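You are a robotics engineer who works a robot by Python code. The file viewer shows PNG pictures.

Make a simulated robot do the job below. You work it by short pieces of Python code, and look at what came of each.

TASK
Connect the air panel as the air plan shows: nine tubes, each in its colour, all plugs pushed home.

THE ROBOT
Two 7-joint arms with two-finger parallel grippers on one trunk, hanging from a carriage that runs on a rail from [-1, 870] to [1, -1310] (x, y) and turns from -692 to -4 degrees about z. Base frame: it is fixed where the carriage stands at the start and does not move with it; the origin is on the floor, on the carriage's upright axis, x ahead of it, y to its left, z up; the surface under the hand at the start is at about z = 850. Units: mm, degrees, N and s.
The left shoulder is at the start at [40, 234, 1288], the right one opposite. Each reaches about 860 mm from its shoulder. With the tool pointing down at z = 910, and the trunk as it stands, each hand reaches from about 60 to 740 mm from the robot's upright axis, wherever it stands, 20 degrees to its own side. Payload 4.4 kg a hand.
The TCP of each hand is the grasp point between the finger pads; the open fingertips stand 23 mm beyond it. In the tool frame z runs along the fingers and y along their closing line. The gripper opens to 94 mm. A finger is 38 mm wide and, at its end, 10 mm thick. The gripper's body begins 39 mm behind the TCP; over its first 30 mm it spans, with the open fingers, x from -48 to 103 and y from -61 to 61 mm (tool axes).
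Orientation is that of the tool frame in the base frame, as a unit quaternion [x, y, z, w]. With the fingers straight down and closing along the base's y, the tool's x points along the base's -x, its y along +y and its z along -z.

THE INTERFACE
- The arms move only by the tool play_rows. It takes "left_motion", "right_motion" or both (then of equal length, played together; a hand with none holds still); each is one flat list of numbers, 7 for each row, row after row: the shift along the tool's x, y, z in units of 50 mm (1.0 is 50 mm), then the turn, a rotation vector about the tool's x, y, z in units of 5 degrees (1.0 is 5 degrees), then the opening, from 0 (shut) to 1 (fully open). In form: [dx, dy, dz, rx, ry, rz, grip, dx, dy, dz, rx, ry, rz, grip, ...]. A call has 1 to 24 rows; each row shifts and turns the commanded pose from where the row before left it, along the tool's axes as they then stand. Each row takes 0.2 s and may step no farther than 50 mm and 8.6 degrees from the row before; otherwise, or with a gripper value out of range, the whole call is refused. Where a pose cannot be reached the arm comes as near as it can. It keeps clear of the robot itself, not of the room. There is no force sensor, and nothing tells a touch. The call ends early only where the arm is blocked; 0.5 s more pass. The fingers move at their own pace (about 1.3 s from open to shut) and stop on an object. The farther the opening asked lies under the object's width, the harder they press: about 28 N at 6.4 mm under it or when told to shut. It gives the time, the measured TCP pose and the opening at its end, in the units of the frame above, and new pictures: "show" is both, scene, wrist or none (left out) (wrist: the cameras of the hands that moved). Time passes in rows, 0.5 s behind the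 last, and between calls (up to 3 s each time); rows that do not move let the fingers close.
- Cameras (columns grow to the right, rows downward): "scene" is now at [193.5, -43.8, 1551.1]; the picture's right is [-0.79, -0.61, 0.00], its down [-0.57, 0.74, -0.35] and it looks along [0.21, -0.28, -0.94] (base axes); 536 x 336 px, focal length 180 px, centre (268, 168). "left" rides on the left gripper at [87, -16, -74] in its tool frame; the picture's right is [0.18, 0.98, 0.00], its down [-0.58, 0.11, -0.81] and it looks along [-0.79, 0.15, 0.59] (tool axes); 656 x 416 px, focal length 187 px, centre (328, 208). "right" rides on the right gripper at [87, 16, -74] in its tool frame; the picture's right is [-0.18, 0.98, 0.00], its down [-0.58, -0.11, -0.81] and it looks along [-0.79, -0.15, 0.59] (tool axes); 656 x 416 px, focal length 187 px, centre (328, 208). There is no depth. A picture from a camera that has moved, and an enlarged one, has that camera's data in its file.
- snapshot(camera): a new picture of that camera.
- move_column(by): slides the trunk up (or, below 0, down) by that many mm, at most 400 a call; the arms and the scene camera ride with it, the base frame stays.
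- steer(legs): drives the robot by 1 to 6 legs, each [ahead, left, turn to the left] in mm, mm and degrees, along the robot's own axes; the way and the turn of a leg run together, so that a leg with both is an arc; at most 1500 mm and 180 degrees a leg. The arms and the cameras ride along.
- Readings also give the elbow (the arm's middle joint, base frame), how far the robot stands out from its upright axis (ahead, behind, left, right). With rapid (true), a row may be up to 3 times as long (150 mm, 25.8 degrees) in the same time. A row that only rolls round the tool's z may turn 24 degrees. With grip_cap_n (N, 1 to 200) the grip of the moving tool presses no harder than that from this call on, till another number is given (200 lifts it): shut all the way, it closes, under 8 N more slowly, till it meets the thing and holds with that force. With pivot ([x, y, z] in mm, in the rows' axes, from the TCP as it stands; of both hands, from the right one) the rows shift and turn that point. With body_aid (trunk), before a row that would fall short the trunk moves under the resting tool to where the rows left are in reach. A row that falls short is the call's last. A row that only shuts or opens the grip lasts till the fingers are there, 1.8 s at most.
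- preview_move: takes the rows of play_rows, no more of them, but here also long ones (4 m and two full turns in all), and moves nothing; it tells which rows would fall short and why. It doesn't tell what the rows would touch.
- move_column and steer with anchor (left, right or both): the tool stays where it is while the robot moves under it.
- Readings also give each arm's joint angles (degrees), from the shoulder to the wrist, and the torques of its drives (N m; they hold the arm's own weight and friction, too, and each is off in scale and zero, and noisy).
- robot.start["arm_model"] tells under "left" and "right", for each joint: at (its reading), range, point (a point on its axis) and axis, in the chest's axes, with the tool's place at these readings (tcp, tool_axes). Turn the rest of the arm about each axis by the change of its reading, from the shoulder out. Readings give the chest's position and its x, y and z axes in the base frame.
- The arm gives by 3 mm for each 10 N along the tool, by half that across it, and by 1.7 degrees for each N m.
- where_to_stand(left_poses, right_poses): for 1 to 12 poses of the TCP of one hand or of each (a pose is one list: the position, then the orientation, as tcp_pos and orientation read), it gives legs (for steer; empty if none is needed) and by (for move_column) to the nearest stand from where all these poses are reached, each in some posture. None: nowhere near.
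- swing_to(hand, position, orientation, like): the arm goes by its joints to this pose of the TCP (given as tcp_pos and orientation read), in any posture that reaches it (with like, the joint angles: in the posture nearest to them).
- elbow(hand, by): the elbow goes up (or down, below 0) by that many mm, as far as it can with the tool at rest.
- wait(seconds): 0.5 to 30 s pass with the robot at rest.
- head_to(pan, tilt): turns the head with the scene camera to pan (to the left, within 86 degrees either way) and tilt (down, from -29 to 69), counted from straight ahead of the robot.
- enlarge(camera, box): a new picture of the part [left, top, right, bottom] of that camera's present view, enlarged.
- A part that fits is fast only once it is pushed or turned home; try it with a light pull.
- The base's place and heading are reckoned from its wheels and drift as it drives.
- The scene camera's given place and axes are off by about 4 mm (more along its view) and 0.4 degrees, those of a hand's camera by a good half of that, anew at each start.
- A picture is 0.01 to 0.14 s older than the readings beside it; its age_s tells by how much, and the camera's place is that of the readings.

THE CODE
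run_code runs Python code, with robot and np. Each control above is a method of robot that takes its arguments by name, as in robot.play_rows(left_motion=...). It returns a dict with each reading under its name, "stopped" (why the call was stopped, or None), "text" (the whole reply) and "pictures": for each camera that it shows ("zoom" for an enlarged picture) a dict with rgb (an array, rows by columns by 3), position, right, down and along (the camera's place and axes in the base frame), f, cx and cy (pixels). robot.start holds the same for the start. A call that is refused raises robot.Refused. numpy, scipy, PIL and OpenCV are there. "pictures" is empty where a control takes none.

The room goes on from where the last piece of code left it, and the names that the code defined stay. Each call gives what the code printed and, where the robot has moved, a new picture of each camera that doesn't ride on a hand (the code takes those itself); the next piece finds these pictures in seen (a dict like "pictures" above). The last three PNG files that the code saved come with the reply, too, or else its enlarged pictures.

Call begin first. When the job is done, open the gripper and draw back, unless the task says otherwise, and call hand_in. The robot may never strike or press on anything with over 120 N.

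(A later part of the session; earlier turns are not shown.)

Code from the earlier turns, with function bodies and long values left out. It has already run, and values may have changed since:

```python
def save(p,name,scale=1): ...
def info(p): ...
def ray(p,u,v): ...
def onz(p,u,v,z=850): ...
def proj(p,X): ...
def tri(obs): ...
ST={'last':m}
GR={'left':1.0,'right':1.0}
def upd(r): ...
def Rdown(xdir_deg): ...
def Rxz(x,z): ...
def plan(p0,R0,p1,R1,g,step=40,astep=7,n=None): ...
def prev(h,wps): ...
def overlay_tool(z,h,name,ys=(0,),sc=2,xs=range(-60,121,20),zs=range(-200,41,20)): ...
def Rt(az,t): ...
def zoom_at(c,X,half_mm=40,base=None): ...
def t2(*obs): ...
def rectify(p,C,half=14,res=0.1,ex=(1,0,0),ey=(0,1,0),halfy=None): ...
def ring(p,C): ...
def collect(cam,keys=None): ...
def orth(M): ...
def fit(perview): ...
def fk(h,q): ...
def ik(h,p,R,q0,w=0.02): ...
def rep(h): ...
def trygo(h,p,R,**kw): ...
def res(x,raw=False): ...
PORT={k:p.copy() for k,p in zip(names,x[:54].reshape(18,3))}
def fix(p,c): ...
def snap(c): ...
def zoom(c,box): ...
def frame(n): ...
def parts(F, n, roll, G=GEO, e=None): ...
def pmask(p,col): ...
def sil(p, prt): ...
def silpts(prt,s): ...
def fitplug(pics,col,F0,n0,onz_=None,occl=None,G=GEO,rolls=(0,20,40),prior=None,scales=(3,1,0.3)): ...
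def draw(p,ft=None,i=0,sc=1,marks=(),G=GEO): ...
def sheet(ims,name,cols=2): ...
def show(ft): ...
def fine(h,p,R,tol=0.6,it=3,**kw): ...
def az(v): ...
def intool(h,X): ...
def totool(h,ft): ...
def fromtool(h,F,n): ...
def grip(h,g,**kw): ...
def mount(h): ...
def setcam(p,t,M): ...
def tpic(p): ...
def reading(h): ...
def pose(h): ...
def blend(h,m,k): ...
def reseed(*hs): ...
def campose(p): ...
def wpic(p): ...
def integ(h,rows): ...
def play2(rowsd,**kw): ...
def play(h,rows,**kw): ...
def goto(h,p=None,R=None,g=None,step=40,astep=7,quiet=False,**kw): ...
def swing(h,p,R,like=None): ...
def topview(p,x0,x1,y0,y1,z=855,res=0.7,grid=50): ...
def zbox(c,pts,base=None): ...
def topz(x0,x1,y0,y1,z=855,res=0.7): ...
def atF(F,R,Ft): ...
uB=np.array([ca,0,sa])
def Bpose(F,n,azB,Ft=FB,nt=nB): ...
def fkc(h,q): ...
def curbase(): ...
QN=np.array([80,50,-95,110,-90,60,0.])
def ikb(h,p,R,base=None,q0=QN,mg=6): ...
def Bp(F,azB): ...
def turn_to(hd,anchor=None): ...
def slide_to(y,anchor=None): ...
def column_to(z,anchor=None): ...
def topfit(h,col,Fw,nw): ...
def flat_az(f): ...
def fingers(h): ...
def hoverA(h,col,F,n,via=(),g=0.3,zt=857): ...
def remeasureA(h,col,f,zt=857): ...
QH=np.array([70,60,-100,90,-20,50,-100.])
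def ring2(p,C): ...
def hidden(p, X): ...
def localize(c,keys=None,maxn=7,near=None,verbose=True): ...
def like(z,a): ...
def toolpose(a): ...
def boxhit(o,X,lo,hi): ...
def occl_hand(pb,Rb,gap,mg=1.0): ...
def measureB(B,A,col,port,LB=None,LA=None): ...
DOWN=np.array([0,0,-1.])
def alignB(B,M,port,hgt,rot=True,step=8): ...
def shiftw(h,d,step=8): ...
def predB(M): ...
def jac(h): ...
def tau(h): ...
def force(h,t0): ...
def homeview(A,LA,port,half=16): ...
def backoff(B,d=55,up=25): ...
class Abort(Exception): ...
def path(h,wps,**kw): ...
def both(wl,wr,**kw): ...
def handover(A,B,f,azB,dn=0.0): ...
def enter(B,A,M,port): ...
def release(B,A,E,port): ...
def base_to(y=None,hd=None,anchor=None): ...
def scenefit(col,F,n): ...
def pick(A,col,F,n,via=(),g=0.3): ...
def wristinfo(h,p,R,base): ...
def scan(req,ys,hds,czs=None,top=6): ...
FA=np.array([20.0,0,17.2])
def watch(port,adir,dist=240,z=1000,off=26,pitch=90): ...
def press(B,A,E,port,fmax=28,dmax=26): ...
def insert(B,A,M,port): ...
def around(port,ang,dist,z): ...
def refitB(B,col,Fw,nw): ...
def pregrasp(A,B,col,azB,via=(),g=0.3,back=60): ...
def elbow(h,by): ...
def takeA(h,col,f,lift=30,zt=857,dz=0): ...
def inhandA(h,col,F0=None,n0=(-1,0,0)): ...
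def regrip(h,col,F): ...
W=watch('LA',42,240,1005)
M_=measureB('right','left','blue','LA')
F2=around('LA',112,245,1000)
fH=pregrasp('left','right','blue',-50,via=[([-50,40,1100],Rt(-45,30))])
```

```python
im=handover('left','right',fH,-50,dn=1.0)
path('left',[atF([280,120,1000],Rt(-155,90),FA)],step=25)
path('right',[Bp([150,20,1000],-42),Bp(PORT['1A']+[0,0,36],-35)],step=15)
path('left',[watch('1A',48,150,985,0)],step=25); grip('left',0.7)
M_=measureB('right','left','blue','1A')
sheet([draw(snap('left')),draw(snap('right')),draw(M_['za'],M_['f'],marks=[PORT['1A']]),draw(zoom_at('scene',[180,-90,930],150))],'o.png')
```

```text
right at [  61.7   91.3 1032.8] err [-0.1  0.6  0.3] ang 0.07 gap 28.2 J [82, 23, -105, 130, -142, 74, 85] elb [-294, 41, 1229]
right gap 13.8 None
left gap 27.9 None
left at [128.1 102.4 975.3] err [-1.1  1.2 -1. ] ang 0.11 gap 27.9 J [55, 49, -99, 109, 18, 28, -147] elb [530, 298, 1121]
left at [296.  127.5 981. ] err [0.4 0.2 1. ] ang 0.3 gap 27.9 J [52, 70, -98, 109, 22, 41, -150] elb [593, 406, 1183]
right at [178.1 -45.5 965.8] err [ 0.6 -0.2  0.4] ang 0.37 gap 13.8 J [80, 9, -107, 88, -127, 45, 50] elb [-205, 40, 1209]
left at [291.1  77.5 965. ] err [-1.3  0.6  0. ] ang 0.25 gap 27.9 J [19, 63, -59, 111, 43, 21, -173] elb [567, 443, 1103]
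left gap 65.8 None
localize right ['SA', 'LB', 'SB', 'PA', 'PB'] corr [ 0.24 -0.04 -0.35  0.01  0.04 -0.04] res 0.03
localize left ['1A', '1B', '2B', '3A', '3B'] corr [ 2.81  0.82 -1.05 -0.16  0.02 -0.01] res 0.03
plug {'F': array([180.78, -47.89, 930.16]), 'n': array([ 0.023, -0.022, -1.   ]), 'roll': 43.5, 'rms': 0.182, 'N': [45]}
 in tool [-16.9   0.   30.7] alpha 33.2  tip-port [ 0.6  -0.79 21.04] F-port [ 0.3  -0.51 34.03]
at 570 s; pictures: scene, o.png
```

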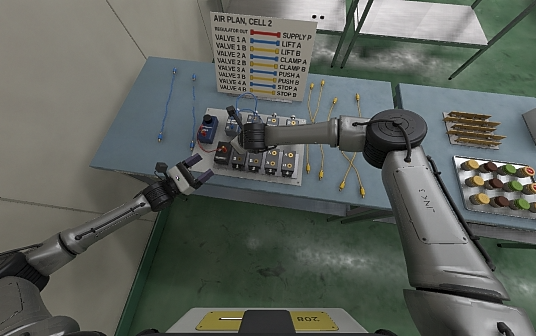

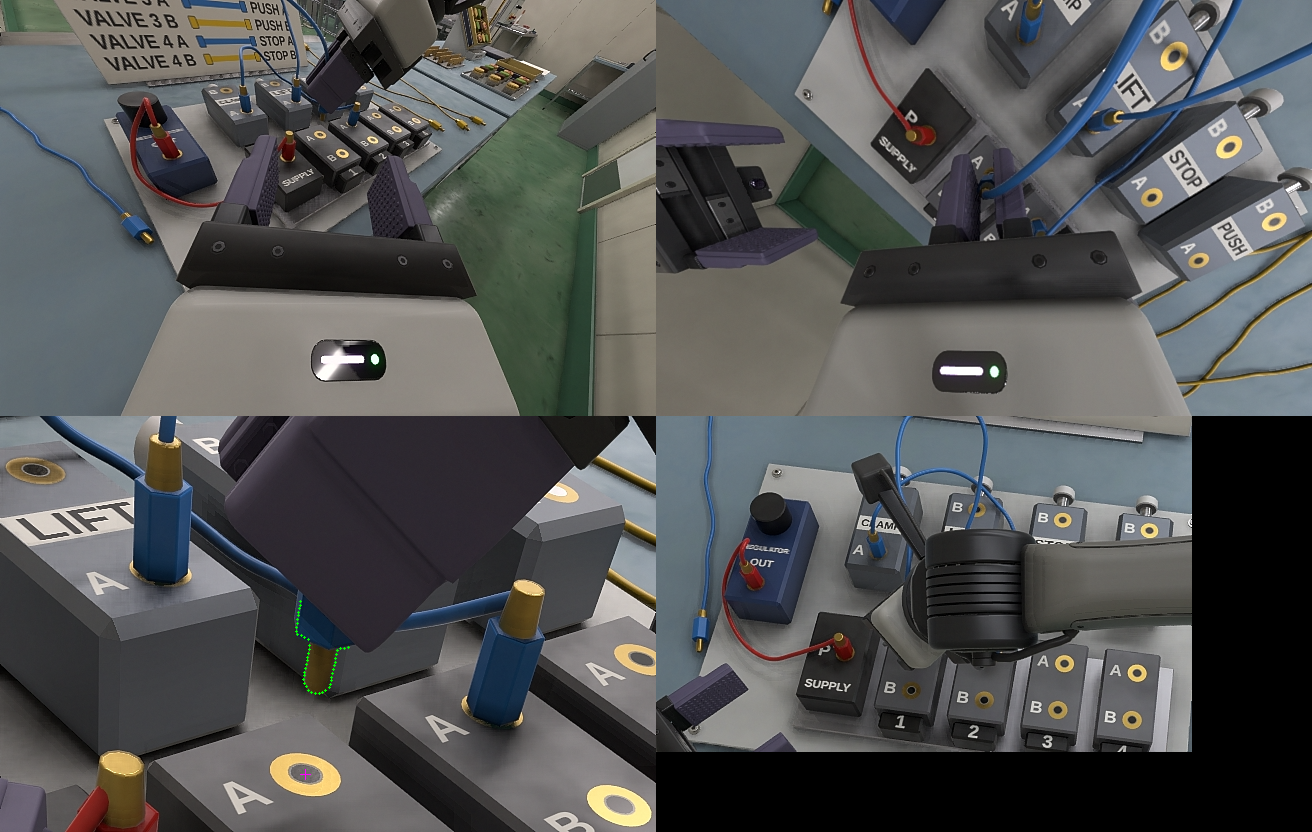

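```python
insert('right','left',M_,'1A')
imA=draw(snap('left'))
path('right',[([80,20,1060],Rt(-35,30)),([-120,-40,1170],Rt(-35,10))])
path('left',[([350,130,1020],Rt(-145,80)),([480,110,1060],Rt(-130,50)),([520,100,1080],Rt(-100,10))])
sheet([imA,draw(zoom_at('scene',[170,-130,950],170))],'o2.png')
```

```text
localize right ['SA', 'LB', 'SB', 'PA'] corr [ 0.31 -0.58 -0.21  0.05 -0.01 -0.07] res 0.03
tip-port [ 0.53 -0.16  3.75] n [ 0.002  0.    -1.   ]
after 8 mm: dz -4.8 F [-2.1  1.3  5.2]
press [(5, -10.5, 7.1), (8, -12.3, 11.8), (11, -14.6, 11.9), (13, -15.1, 13.7), (15, -15.3, 17.8)]
pull [(-0.5, 5.9), (-0.5, 0.2), (-0.4, -5.3), (1.1, -10.2)]
relaxed [-1.4 -0.2 -0.1]
right gap 25.4 None
right at [131.  -14.1 955.5] err [-1.4  0.1 -2.2] ang 0.11 gap 25.4 J [80, 15, -108, 99, -131, 48, 55] elb [-247, 38, 1202]
right at [-120.2  -38.8 1167.8] err [-0.2  1.2 -2.2] ang 0.45 gap 25.4 J [107, 47, -104, 112, -82, 74, 17] elb [-442, 108, 1353]
left at [ 520.5   97.3 1079.6] err [ 0.5 -2.7 -0.4] ang 0.1 gap 65.8 J [57, 80, -59, 110, -97, 80, 10] elb [608, 444, 1242]
at 587 s; pictures: scene, o.png, o2.png
```

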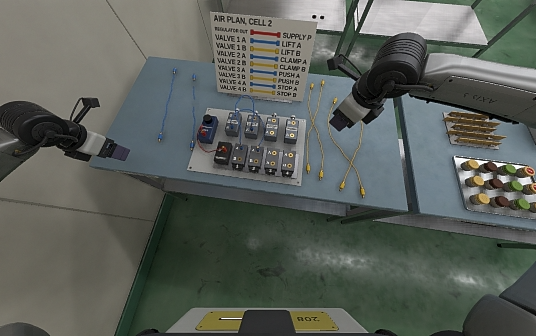

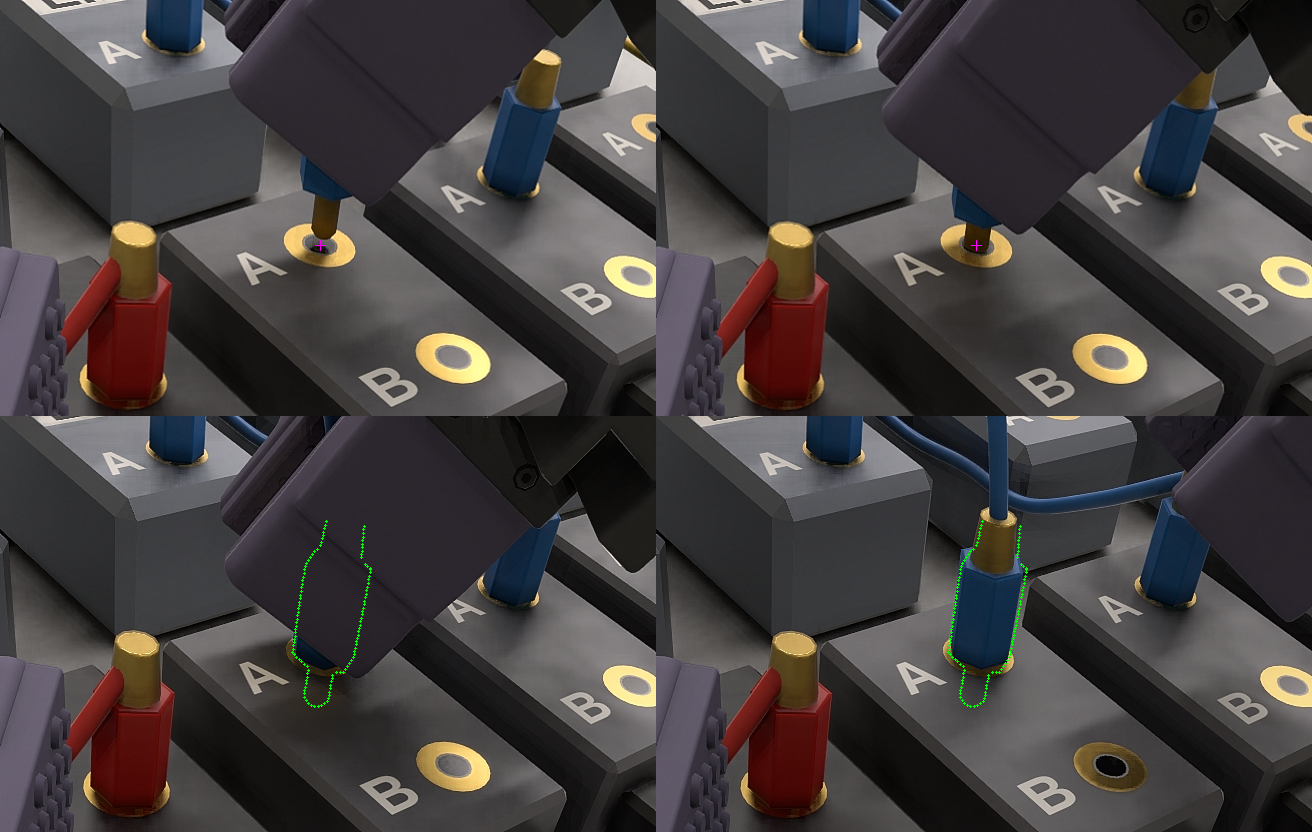

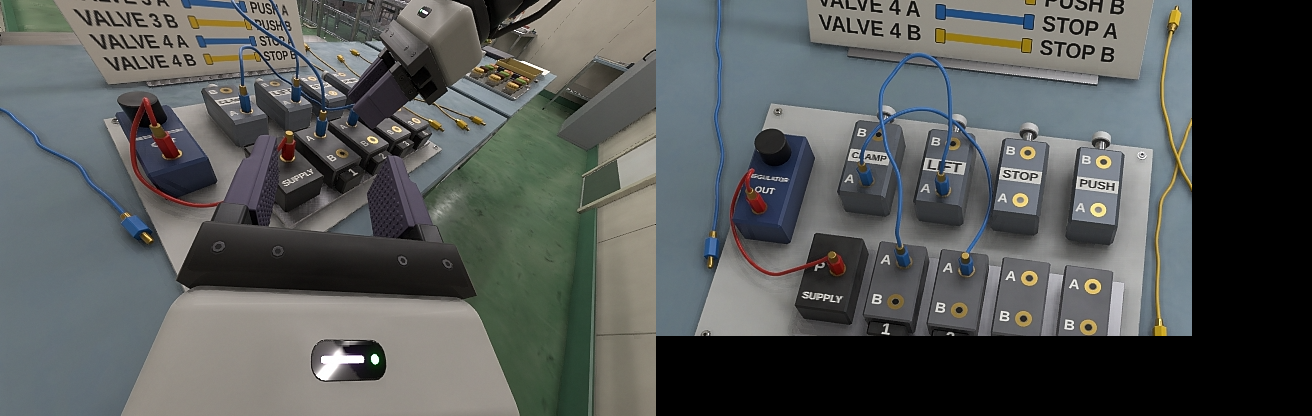

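```python
def seat(B,port,azB,fmax=17):
    pB,RB=Bp(PORT[port]+[0,0,3],azB); uW=RB.apply(uB); GR[B]=0.27
    path(B,[(pB-uW*55+[0,0,70],RB),(pB-uW*40+[0,0,8],RB)],step=25)
    LB,ob=localize(B,near=PORT[port],maxn=4); pb,Rb=toolpose(LB); off=pose(B)[0]-pb
    path(B,[(pB+off-uW*25,RB),(pB+off,RB)],step=10)
    t0=tau(B); grip(B,0.0); z0=reading(B)[0][2]; log=[]
    for i in range(8):
        shiftw(B,[0,0,-2],step=2); F=force(B,t0); log.append((float(round(reading(B)[0][2]-z0,1)),float(round(F[2],1))))
        if F[2]>fmax: break
    print('seat',log); shiftw(B,[0,0,F[2]*0.27],step=2); print(force(B,t0).round(1)); reseed(B)
    grip(B,0.27); backoff(B)
path('left',[([480,110,1060],Rt(-130,50)),([350,130,1020],Rt(-145,80)),atF([300,90,965],Rt(-140,90),FA)])
LA,_=localize('left',near=PORT['1A'],maxn=5)
im0=homeview('left',LA,'1A',12)
path('right',[([40,30,1080],Rt(-35,30))])
seat('right','1A',-35)
sheet([im0,homeview('left',LA,'1A',12),homeview('left',LA,'2A',12),homeview('left',LA,'P',12)],'o.png')
```

```text
left at [311.7 101.3 945.2] err [-1.5  0.2  0.2] ang 0.08 gap 65.8 J [23, 66, -66, 106, 26, 32, -157] elb [574, 441, 1120]
localize left ['1B', '2B', '3A', '3B', 'SA'] corr [ 2.71  1.09 -1.07 -0.13  0.11  0.02] res 0.03
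right at [  39.3   29.2 1080.5] err [-0.7 -0.8  0.5] ang 0.63 gap 25.4 J [95, 30, -105, 123, -118, 57, 56] elb [-340, 49, 1300]
right at [145.7 -23.6 940.3] err [ 1.  -1.2 -0.1] ang 0.14 gap 25.4 J [77, 13, -108, 94, -134, 45, 54] elb [-235, 42, 1190]
localize right ['2B', 'SA', 'SB', 'PA'] corr [ 1.17  0.64 -0.7  -0.06  0.   -0.03] res 0.020000000000000004
right at [177.3 -45.6 933.1] err [0.9 0.4 0.1] ang 0.11 gap 25.4 J [77, 8, -108, 85, -129, 42, 50] elb [-198, 43, 1188]
right gap 13.5 None
seat [(0.0, 6.8), (0.6, 11.5), (0.5, 13.7), (0.2, 16.9), (-1.4, 20.7)]
[-1.1  1.2  6.7]
right gap 25.7 None
right at [131.3 -13.6 955. ] err [-0.6  1.9 -1.6] ang 0.18 gap 25.7 J [78, 16, -108, 99, -135, 47, 56] elb [-251, 40, 1199]
at 603 s; pictures: scene, o.png
```

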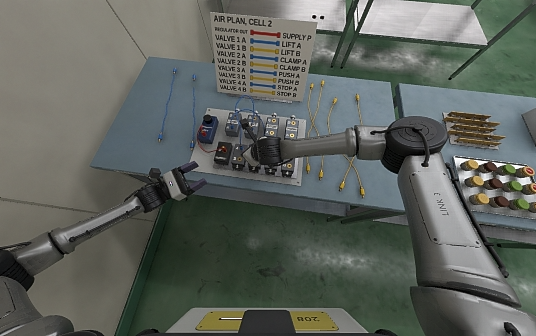

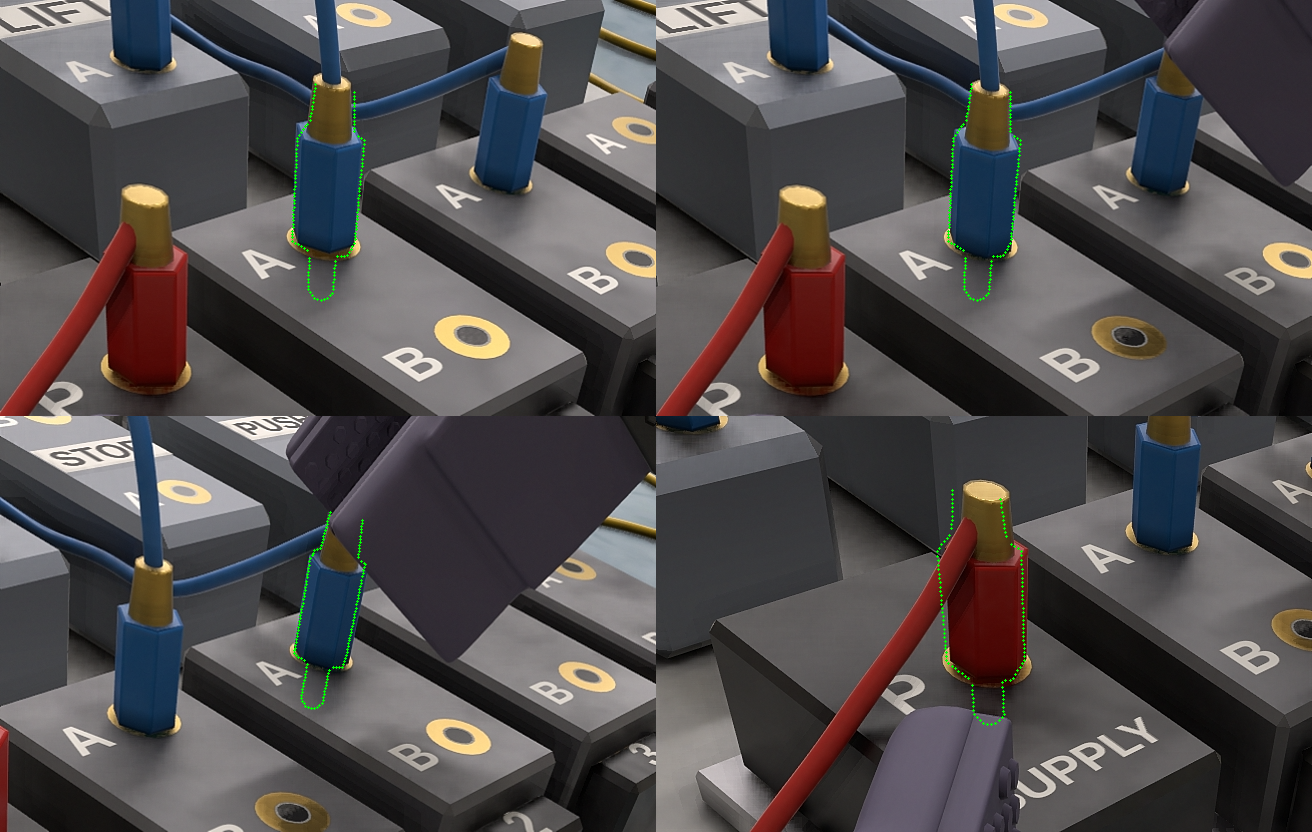

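```python
def press(B,A,E,port,fmax=30,dmax=28):
    t0=E['t0']; tot=0; log=[]; cnt=0
    for d in [5,3,3]+[2]*9:
        shiftw(B,[0,0,-d],step=2); tot+=d; F=force(B,t0); dz=reading(B)[0][2]-E['z0']; log.append((tot,round(dz,1),round(F[2],1)))
        if dz<-13.6: cnt+=1
        if F[2]>fmax or tot>=dmax or (cnt>=2 and F[2]>19): break
    print('press',[(a,float(b),float(c)) for a,b,c in log]); deep=dz<-13.3
    E['ims'].append(homeview(A,E['M']['LA'],port))
    zb=reading(B)[0][2]; log=[]; up=0
    for d in [round(F[2]*0.3),1.5,1.5,1,1,1]:
        shiftw(B,[0,0,d],step=2); up+=d; F=force(B,t0); log.append((float(round(reading(B)[0][2]-zb,1)),float(round(F[2],1))))
        if F[2]<-3: break
    print('pull',log); held=F[2]<-3 and log[-1][0]<2 and deep
    shiftw(B,[0,0,-up-1],step=2); F=force(B,t0); print('last press',round(reading(B)[0][2]-zb,1),F.round(1))
    E['ims'].append(homeview(A,E['M']['LA'],port))
    shiftw(B,[0,0,(F[2]-2)*0.3],step=2); print('relaxed',force(B,t0).round(1))
    reseed(B); sheet(E['ims'][-4:],'o.png'); return held
path('right',[([80,20,1060],Rt(-35,30)),([-120,-20,1190],Rt(-35,10))])
path('left',[([350,130,1020],Rt(-145,80)),([480,110,1060],Rt(-130,50)),([520,100,1080],Rt(-100,10))])
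elbow('left',60)
base_to(330,-58)
f,z=scenefit('blue',[561,-62],[-0.1,1])
fA=pick('left','blue',f['F'],f['n'],g=0.25)
```

```text
right at [-118.5  -20.1 1189.2] err [ 1.5 -0.1 -0.8] ang 0.36 gap 25.7 J [110, 48, -103, 116, -80, 76, 19] elb [-445, 116, 1364]
left at [ 519.3  100.4 1079.3] err [-0.7  0.4 -0.7] ang 0.26 gap 65.8 J [58, 80, -61, 110, -97, 79, 10] elb [612, 443, 1246]
left [519.5, 99.0, 1078.9] [-0.638, 0.765, -0.058, -0.068] J [112.0, 80.5, -121.7, 110.7, -92.3, 69.3, 11.4] elb [609.1, 440.4, 1299.0] gap 65.8 stop None
slide [ 329.7  -81.9 1282.7] None [520.9, -51.4, 1078.8] [-118.4, -170.2, 1189.2]
turn [ 329.2  -58.  1282.7] None [630.0, 192.0, 1079.3] [93.2, -175.8, 1187.7]
scene {'F': array([555.08, -62.66, 856.99]), 'n': array([-0.153,  0.988,  0.003]), 'roll': 4.7, 'rms': 0.237, 'N': [123]}
left at [551.2 -40.8 895.6] err [-0.8  1.9 -0.3] ang 0.26 gap 23.5 J [83, 32, -119, 69, -82, 57, 13] elb [542, 234, 1230]
hover {'F': array([555.05, -62.86, 856.91]), 'n': array([-0.159,  0.987, -0.002]), 'roll': -4.9, 'rms': 0.208, 'N': [126]} shift [-0.  -0.2 -0.1]
left at [550.1 -41.1 883.3] err [-1.7  1.8  0.4] ang 0.31 gap 23.5 J [82, 31, -119, 67, -82, 56, 12] elb [539, 230, 1223]
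remeasure {'F': array([555.47, -62.53, 856.91]), 'n': array([-0.165,  0.986, -0.002]), 'roll': -2.3, 'rms': 0.194, 'N': [122]} shift [0.4 0.3 0. ]
left at [551.8 -41.6 873.7] err [-0.3  1.  -0.2] ang 0.4 gap 23.5 J [81, 31, -119, 66, -83, 55, 13] elb [540, 229, 1218]
z error 0.2
left gap 4.8 None
left at [553.  -51.6 903.3] err [-0.5 -1.1 -0.6] ang 0.4 gap 4.9 J [84, 31, -119, 68, -82, 58, 13] elb [541, 231, 1233]
inhand A {'F': array([19.59,  0.26, 17.85]), 'n': array([-1.   , -0.   ,  0.002]), 'roll': 26.8, 'rms': 0.208, 'N': [98]}
at 622 s; pictures: scene, o.png
```

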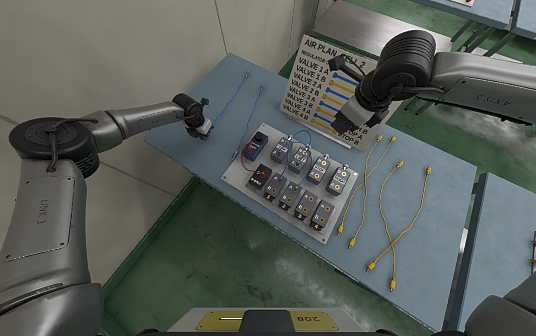

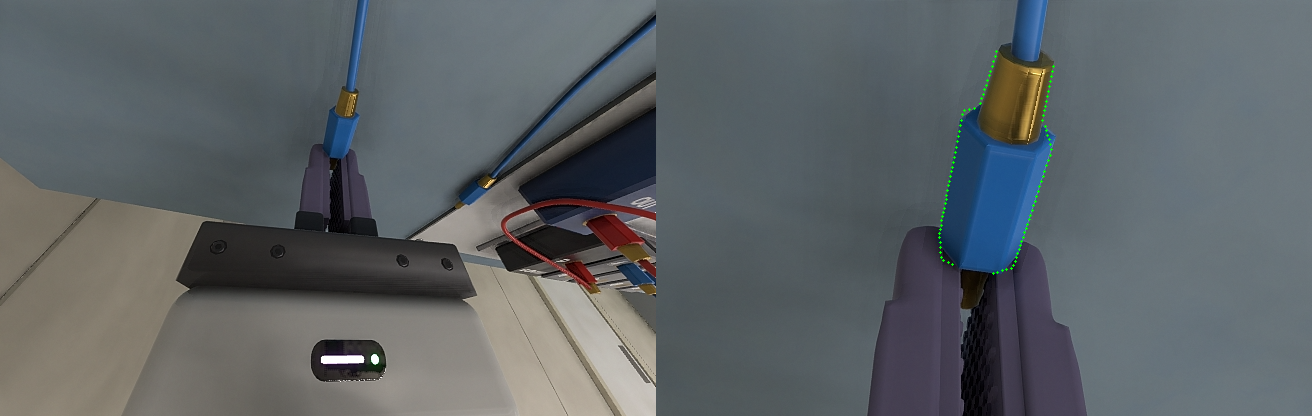

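```python
path('left',[atF([550,-30,960],Rt(-100,25),FA),atF([510,30,990],Rt(-130,60),FA),atF([455,65,990],Rt(-165,90),FA)],step=20,astep=5)
base_to(None,-52,'left')
fH=pregrasp('left','right','blue',-35,via=[([250,-30,1170],Rt(-35,25)),([320,70,1100],Rt(-35,35))])
```

```text
left at [469.9  68.7 970. ] err [-1.7 -0.8  0. ] ang 0.39 gap 4.9 J [46, 50, -71, 73, -19, 84, -113] elb [552, 401, 1107]
turn [ 329.1  -52.  1280.7] None [470.6, 68.1, 969.6] [144.5, -162.5, 1189.2]
inhand A {'F': array([19.76,  0.44, 17.98]), 'n': array([-1.   , -0.003, -0.012]), 'roll': -7.8, 'rms': 0.237, 'N': [99]}
right at [ 401.1  100.3 1024.4] err [0.9 0.2 0.1] ang 0.27 gap 28.5 J [92, -9, -112, 99, -129, 72, 105] elb [133, -79, 1285]
refit {'F': array([453.65,  64.55, 989.77]), 'n': array([ 0.029,  0.007, -1.   ]), 'roll': 43.3, 'rms': 0.153, 'N': [63]} shift [0.8 0.9 0. ]
at 640 s; pictures: scene, o.png
```

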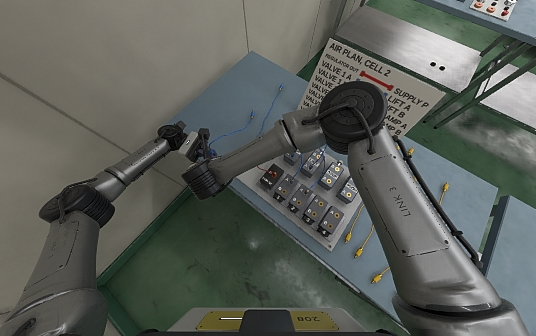

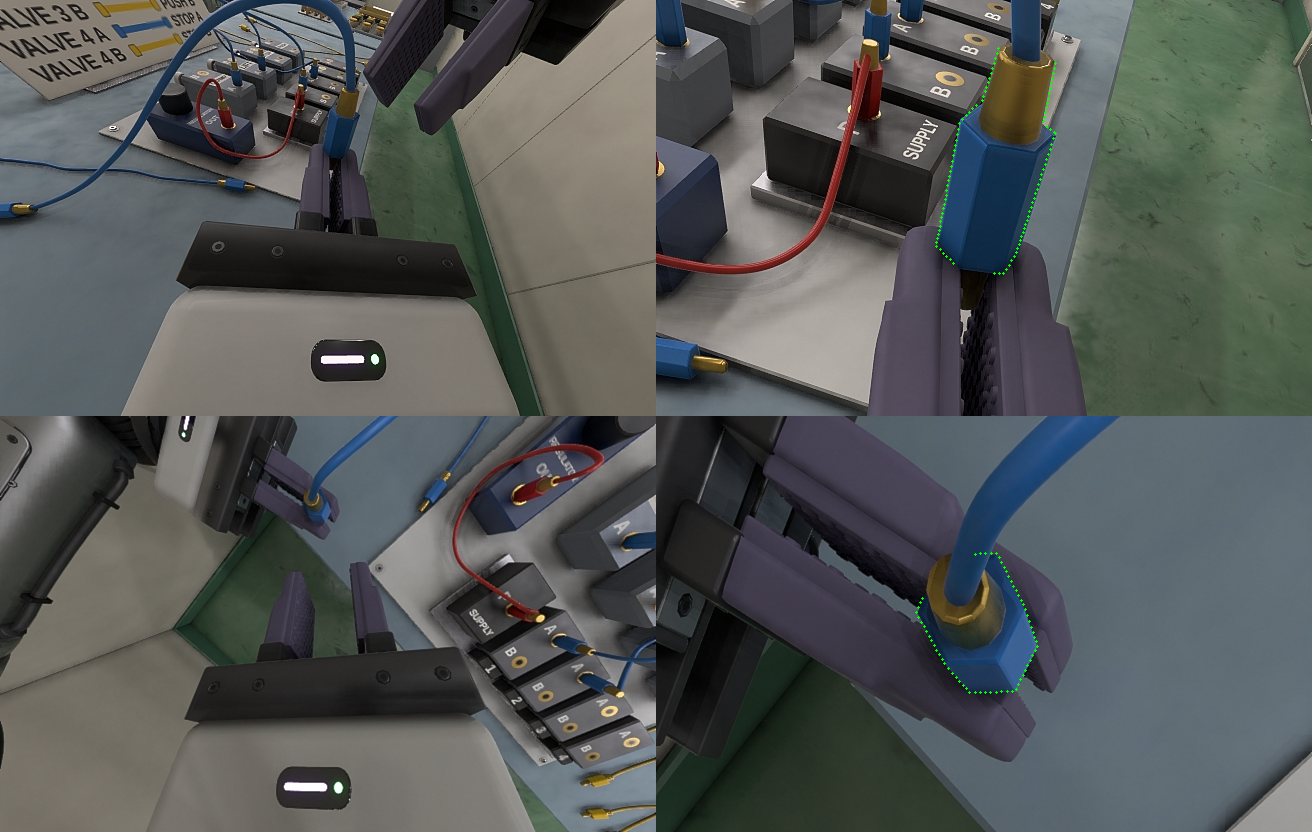

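```python
im=handover('left','right',fH,-35,dn=1.0)
im2=draw(zoom_at('left',fH['F']+[0,0,10],30))
path('left',[([610,75,1010],Rt(-165,60)),([620,60,1040],Rt(180,30))],step=25)
path('right',[Bp([390,42,965],-35)],step=10)
elbow('left',90)
base_to(190,-52,'right')
sheet([im2,topz(380,700,-330,20)],'o.png')
```

```text
right at [ 449.1   65.4 1023. ] err [-0.6 -1.   1.1] ang 0.19 gap 28.5 J [90, -9, -111, 88, -128, 66, 97] elb [135, -77, 1276]
right gap 13.7 None
left gap 27.9 None
left at [518.3  82.5 965.1] err [-0.2  1.2 -1. ] ang 0.14 gap 27.9 J [51, 41, -71, 57, -22, 96, -112] elb [533, 391, 1098]
left at [ 619.3   59.6 1039.9] err [-0.7 -0.4 -0.1] ang 0.42 gap 27.9 J [78, 43, -86, 62, -67, 92, -109] elb [570, 356, 1224]
right at [386.6  42.8 998.5] err [-0.4 -1.3  0.3] ang 0.41 gap 13.7 J [90, -2, -115, 100, -133, 67, 102] elb [101, -116, 1273]
left [618.7, 59.6, 1040.4] [0.001, 0.966, 0.0, -0.259] J [100.0, 37.2, -132.1, 62.7, -35.5, 76.9, -122.0] elb [565.2, 321.3, 1315.3] gap 27.9 stop None
slide [ 190.6  -52.  1278.2] None [619.5, -78.2, 1040.8] [386.7, 43.7, 998.0]
at 655 s; pictures: scene, o.png
```

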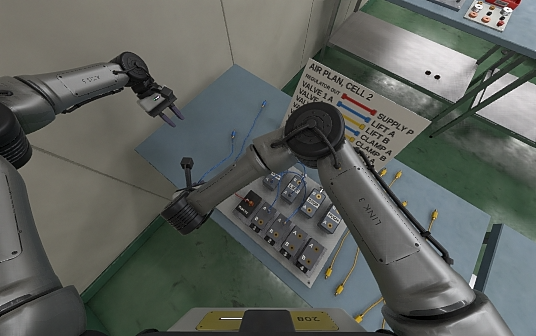

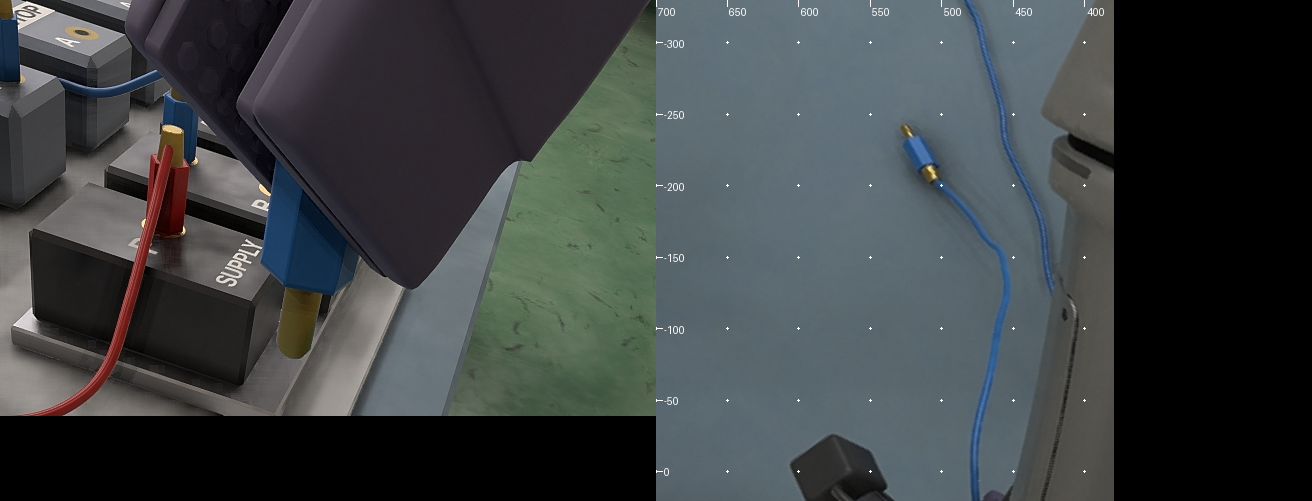

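```python
f,z=scenefit('blue',[521,-232],[0.5,-0.86])
fA=pick('left','blue',f['F'],f['n'],via=[([580,-200,1020],Rt(140,5))],g=0.25)
```

```text
scene {'F': array([ 518.91, -229.95,  856.99]), 'n': array([ 0.49 , -0.872, -0.005]), 'roll': 32.8, 'rms': 0.247, 'N': [114]}
left at [ 529.5 -249.2  893.6] err [ 0.7 -1.6 -2.3] ang 0.38 gap 23.7 J [82, 10, -122, 44, -70, 61, -157] elb [465, 35, 1204]
hover {'F': array([ 520.1 , -230.18,  856.93]), 'n': array([ 0.498, -0.867, -0.002]), 'roll': 35.5, 'rms': 0.2, 'N': [129]} shift [ 1.2 -0.2 -0.1]
left at [ 529.4 -246.6  883. ] err [-0.8  1.1  0.1] ang 0.35 gap 23.7 J [79, 8, -122, 41, -70, 60, -158] elb [458, 34, 1194]
remeasure {'F': array([ 520.13, -230.35,  856.93]), 'n': array([ 0.504, -0.864, -0.003]), 'roll': -23.5, 'rms': 0.219, 'N': [123]} shift [ 0.  -0.2 -0. ]
left at [ 529.7 -247.1  874.1] err [-0.6  0.7  0.2] ang 0.43 gap 23.7 J [78, 7, -121, 37, -69, 61, -159] elb [450, 30, 1186]
z error 0.6
left gap 4.9 None
left at [ 525.4 -240.6  904. ] err [-0.9  0.3  0.1] ang 0.36 gap 4.9 J [82, 11, -122, 48, -71, 60, -154] elb [473, 47, 1218]
inhand A {'F': array([19.43,  0.29, 18.36]), 'n': array([-1.   , -0.005, -0.009]), 'roll': -26.8, 'rms': 0.168, 'N': [97]}
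at 662 s; pictures: scene, o.png
```

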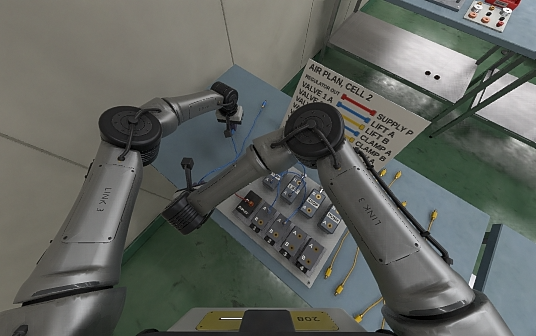

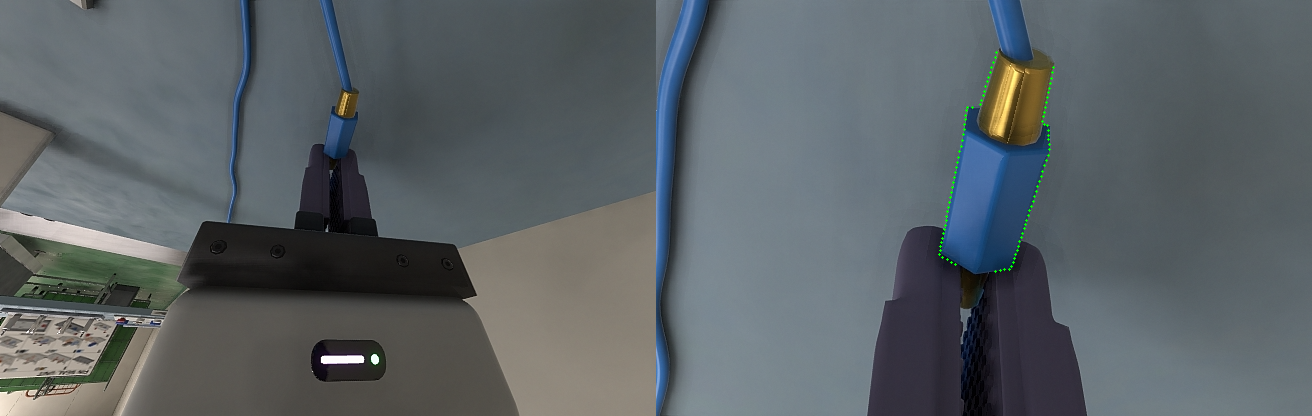

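```python
both([atF([520,-150,980],Rt(150,20),FA),atF([550,-30,1050],Rt(-165,60),FA)],[Bp([360,30,1030],-35),Bp([320,10,1050],-35)])
base_to(330,None,'both'); base_to(None,-66,'both'); base_to(450,-76,'both')
W=watch('SA',60,240,1005,off=-24)
both([atF([400,70,1070],Rt(-160,85),FA),atF([270,90,1060],Rt(-150,90),FA),W],[Bp([170,20,1070],-35),Bp([55,-70,1040],-35),Bp(PORT['SA']+[0,0,36],-35)])
M_=measureB('right','left','blue','SA')
sheet([draw(snap('left')),draw(snap('right')),draw(M_['za'],M_['f'],marks=[PORT['SA']]),draw(zoom_at('scene',[150,-70,930],150))],'o.png')
```

```text
left at [ 573.6  -23.8 1041.8] err [-0.4 -0.2  0.5] gap 4.9 J [87, 53, -112, 73, -23, 81, -113] elb [584, 284, 1255]
right at [ 316.8   11.4 1083.6] err [-0.2 -0.7  0.4] gap 13.7 J [96, -7, -105, 119, -124, 86, 115] elb [127, -226, 1314]
slide [ 329.5  -52.  1274.7] None [574.4, -23.9, 1041.7] [316.6, 11.8, 1083.5]
turn [ 329.6  -66.1 1270.7] None [574.1, -24.2, 1041.0] [316.1, 11.5, 1083.5]
slide [ 431.5  -66.1 1272. ] None [573.8, -26.1, 1039.5] [316.3, 10.7, 1082.7]
turn [ 432.   -76.  1273.4] None [574.1, -25.7, 1039.3] [317.6, 11.3, 1083.0]
left at [204.7  79.4 988. ] err [0.7 0.8 3. ] gap 4.9 J [30, 56, -70, 119, 20, 13, -154] elb [552, 398, 1076]
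right at [  66.5 -136.5  965.7] err [-0.6  0.8  0.4] gap 13.7 J [89, 29, -118, 99, -126, 35, 52] elb [-292, -34, 1256]
localize right ['SB', 'LB', 'PB', '1B'] corr [ 0.23  0.71 -0.    0.01 -0.02  0.03] res 0.020000000000000004
localize left ['SA', '3A', 'LB', 'PB', '1B'] corr [ 3.46  0.9  -1.05 -0.03  0.11  0.07] res 0.03
plug {'F': array([  70.61, -138.12,  929.94]), 'n': array([ 0.263, -0.186, -0.947]), 'roll': 30.4, 'rms': 0.422, 'N': [50]}
 in tool [-17.1   0.   31.3] alpha 16.1  tip-port [ 3.96 -1.15 21.54] F-port [ 0.54  1.27 33.85]
at 682 s; pictures: scene, o.png
```

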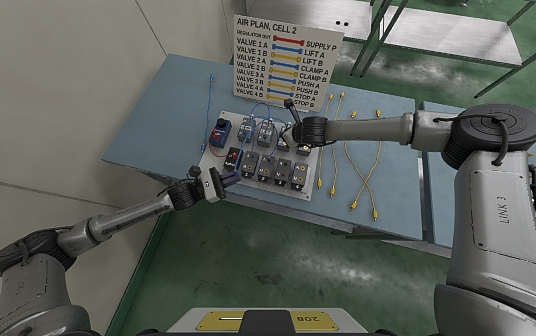

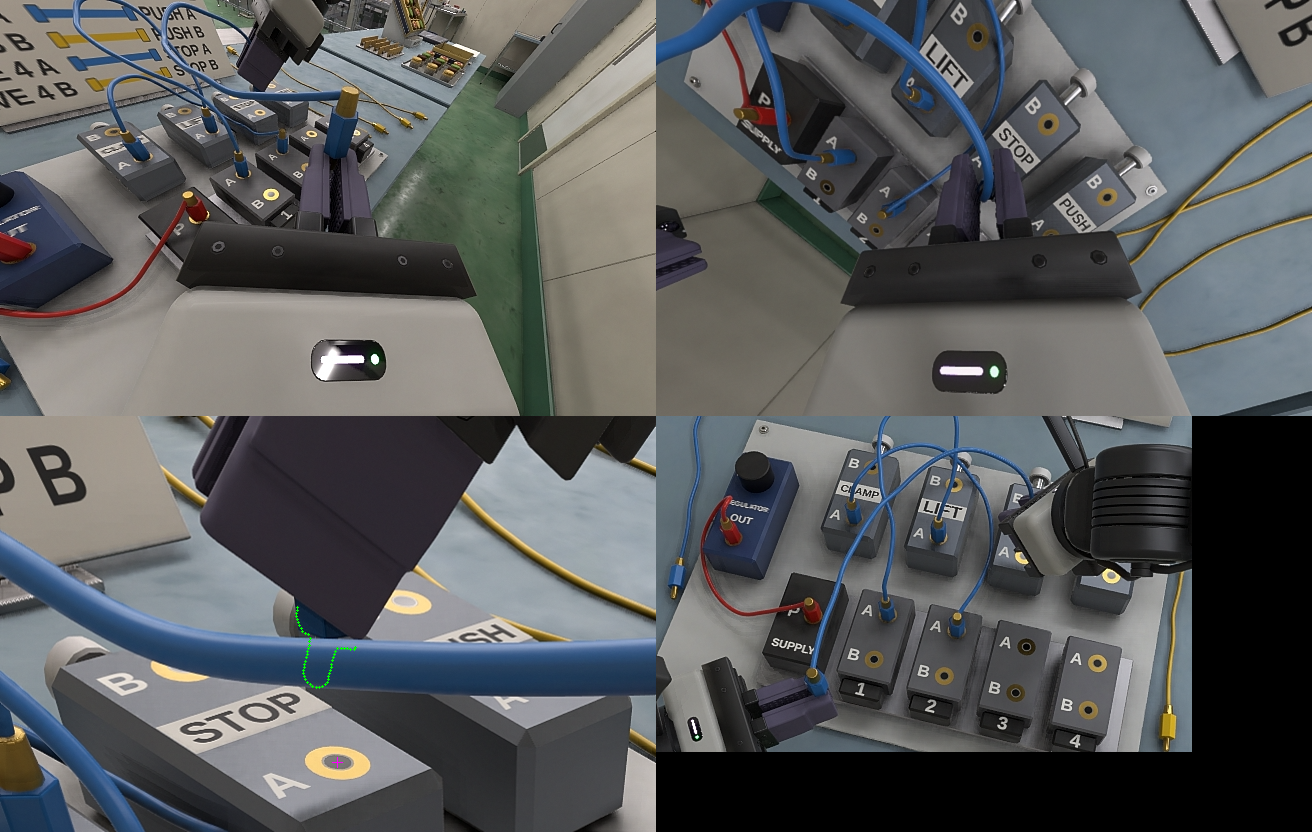

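```python
path('left',[watch('SA',60,235,1035,off=-24)],step=15)
M_=measureB('right','left','blue','SA',LB=M_['LB'])
sheet([draw(snap('left')),draw(M_['za'],M_['f'],marks=[PORT['SA']])],'o.png')
```

```text
left at [ 201.6   73.7 1015.3] err [ 0.1 -0.5  0.3] ang 0.11 gap 4.9 J [31, 56, -69, 122, 20, 9, -152] elb [557, 394, 1084]
localize left ['SA', 'SB', 'PA', 'LB', '1B'] corr [ 2.22  1.48 -1.28  0.02  0.07 -0.07] res 0.05
plug {'F': array([  70.39, -137.96,  932.38]), 'n': array([-0.003,  0.001, -1.   ]), 'roll': -19.4, 'rms': 0.162, 'N': [38]}
 in tool [-15.9   0.   29.2] alpha 35.1  tip-port [ 0.28  1.45 23.28] F-port [ 0.31  1.43 36.28]
at 683 s; pictures: scene, o.png
```

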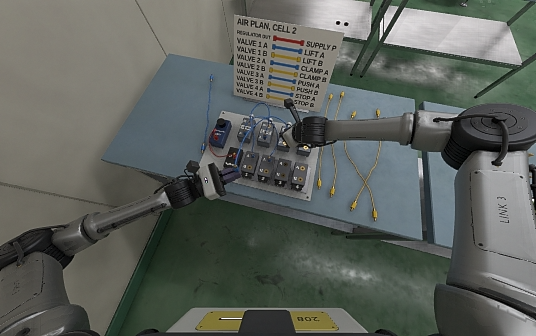

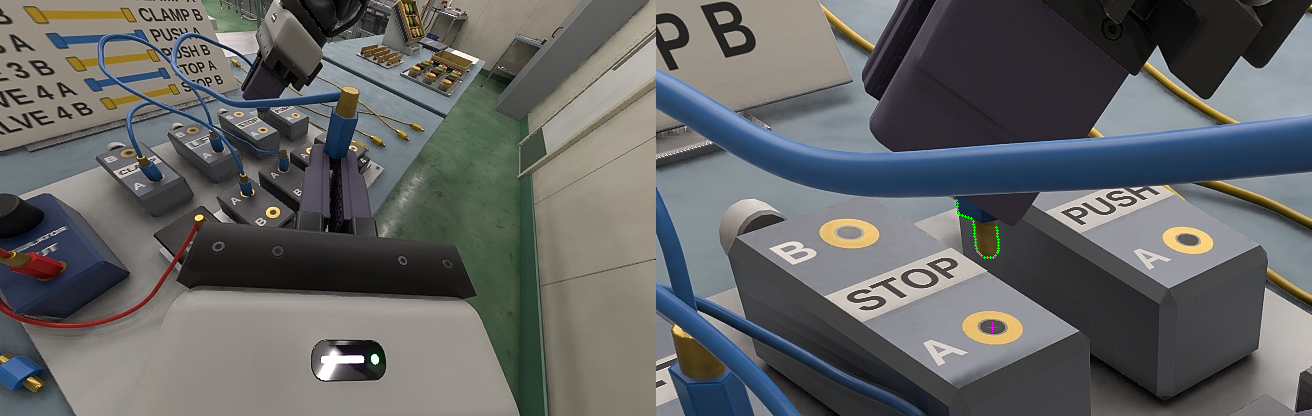

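```python
insert('right','left',M_,'SA')
```

```text
localize right ['SB', 'LB', 'PB', '1B'] corr [ 0.29  0.25 -0.08 -0.02 -0.01  0.03] res 0.010000000000000002
tip-port [ 0.3  -0.53  3.84] n [-0.002  0.001 -1.   ]
after 8 mm: dz -6.1 F [-1.6  2.1  3.8]
press [(5, -7.8, 8.4), (8, -11.4, 10.9), (11, -13.0, 13.1), (13, -13.0, 17.5), (15, -13.0, 21.4), (17, -13.0, 25.2), (19, -13.1, 30.5)]
pull [(0.0, 9.6), (0.0, 7.1), (0.1, 2.2), (0.1, 0.5), (0.1, -1.9), (0.1, -6.9)]
last press 0.0 [-3.6  8.9 30.5]
relaxed [ 0.3  3.8 11. ]
Traceback (most recent call last):
  File "code99", line 2, in <module>
    insert('right','left',M_,'SA')
    ~~~~~~^^^^^^^^^^^^^^^^^^^^^^^^
  File "code75", line 22, in insert
    if not press(B,A,E,port): raise Abort('not held')
                              ^^^^^^^^^^^^^^^^^^^^^^^
Abort: not held
at 696 s; pictures: scene, o.png
```

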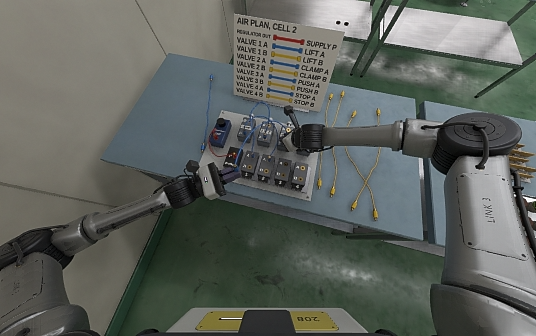

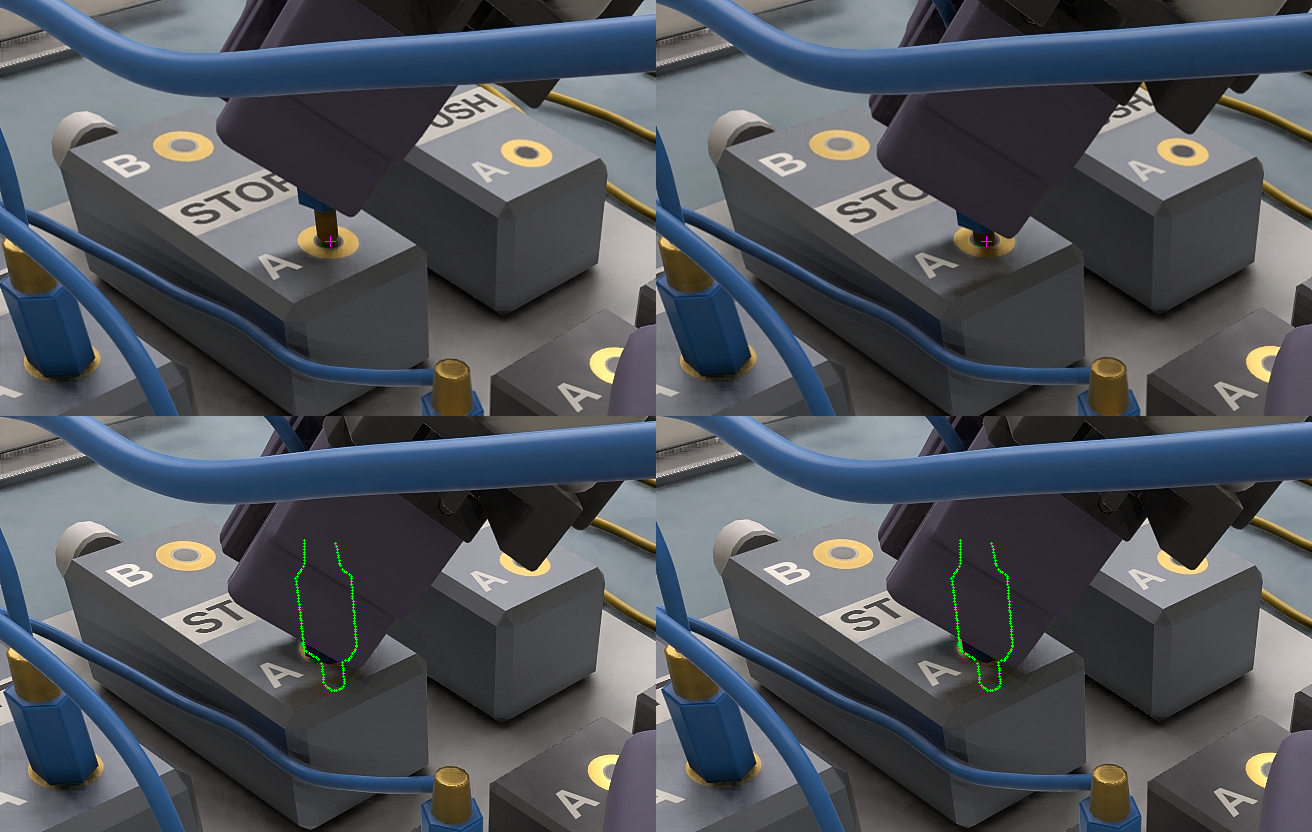

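```python
E=ST['E']; shiftw('right',[0,0,3.5],step=2); print(force('right',E['t0']).round(1)); reseed('right')
im=release('right','left',E,'SA')
z=like(zoom_at('left',PORT['SA']+[0,0,8],10,E['M']['LA']),E['M']['LA'])
draw(z,dict(F=PORT['SA'],n=DOWN,roll=0,e=frame(DOWN)),None,sc=2).save('o.png')
```

```text
[1.5 1.5 2.9]
right gap 25.6 None
right at [  20.3 -107.5  953.4] err [-2.1  0.4 -2.2] ang 0.48 gap 25.6 J [86, 37, -117, 108, -135, 36, 55] elb [-339, -18, 1243]
at 699 s; pictures: scene, o.png
```

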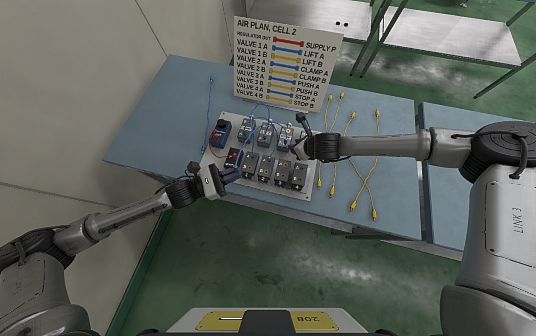

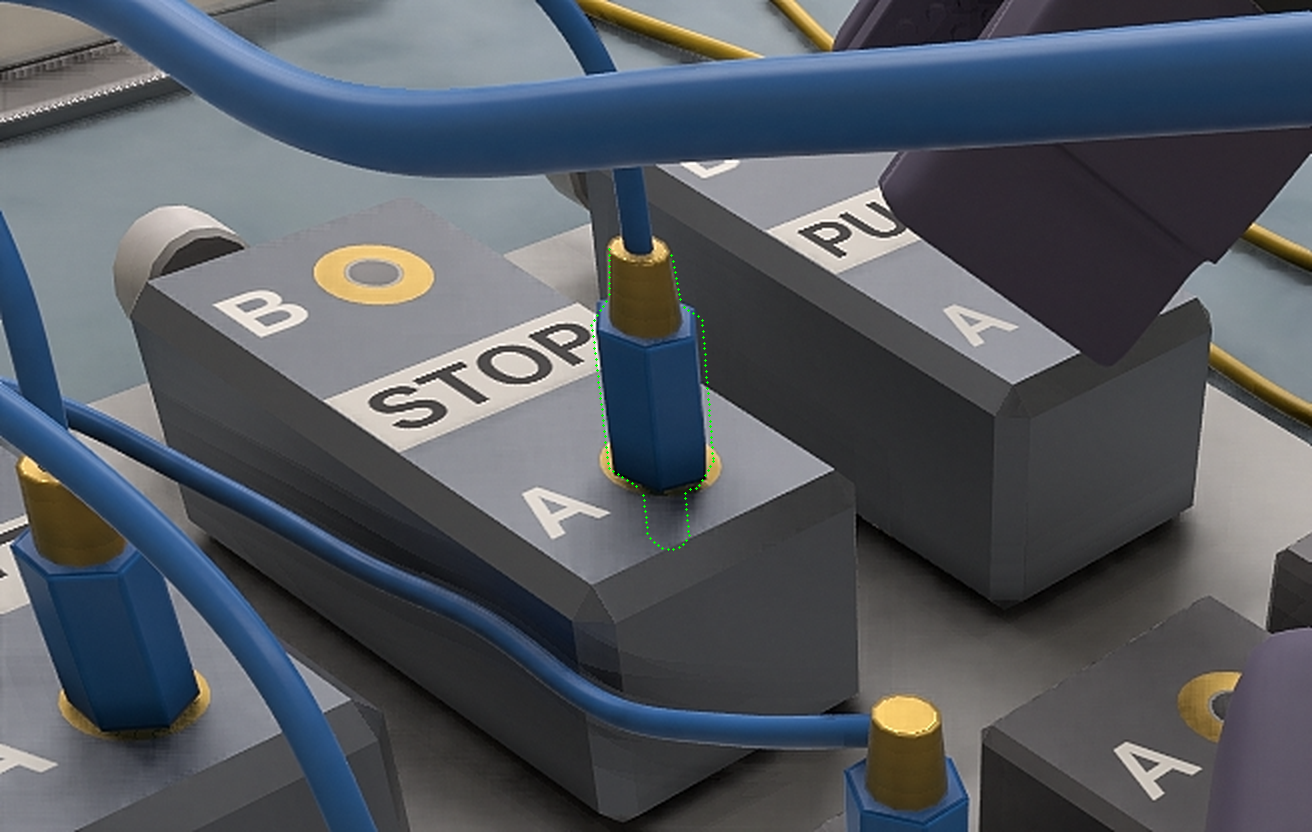

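```python
path('right',[([-20,-110,1020],Rt(-35,35)),([-110,-120,1100],Rt(-35,20))])
F2=around('SA',105,240,1000); pB,RB=Bp(F2,-50)
o=scan([('left',*atF(F2,Rt(-172,90),FA),QH),('right',pB-RB.apply(uB)*60,RB,QN),('right',*Bp(PORT['4A'],-35),QN),('left',*watch('4A',45,160,985,0),QH)],[500,540,580],[-80,-88,-96])
```

```text
right at [-109.2 -119.3 1099.3] err [ 0.8  0.7 -0.7] ang 0.19 gap 25.6 J [111, 53, -121, 115, -91, 52, 19] elb [-439, 39, 1351]
24 [ 580.  -88. 1279.] [  62.   35.  -99.   93.   23.   29. -143.] [  76.   36.  -96.  128. -138.   67.   62.] [  71.   24.  -96.   78. -108.   39.    6.] [  57.   44. -101.  106.  -77.  -34.  -42.]
17 [ 580.  -96. 1279.] [  60.   45. -100.  100.   33.   28. -155.] [  76.   27.  -96.  122. -135.   65.   57.] [  71.   13.  -96.   69. -102.   39.   -3.] [  55.   53. -102.  111.  -75.  -40.  -45.]
15 [ 540.  -88. 1279.] [  59.   38. -100.  101.   27.   25. -150.] [  74.   36.  -96.  134. -142.   72.   67.] [  70.   28.  -96.   88. -117.   40.   16.] [  54.   47. -102.  112.  -75.  -37.  -49.]
15 [ 580.  -80. 1279.] [  63.   25.  -99.   86.   14.   32. -134.] [  75.   45.  -96.  134. -141.   69.   67.] [  71.   36.  -97.   87. -114.   38.   15.] [  29.   31.  -59.  100.    1.    1. -141.]
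8 [ 540.  -96. 1279.] [  58.   47. -100.  107.   39.   25. -164.] [  75.   28.  -96.  129. -139.   70.   62.] [  71.   17.  -96.   80. -111.   41.    8.] [  52.   55. -103.  117.  -74.  -43.  -50.]
6 [ 500.  -88. 1279.] [  57.   41. -100.  108.   32.   22. -159.] [  72.   35.  -97.  140. -146.   78.   71.] [  69.   31.  -97.   97. -125.   43.   25.] [  51.   49. -103.  118.  -74.  -39.  -54.]
at 701 s; pictures: scene
```

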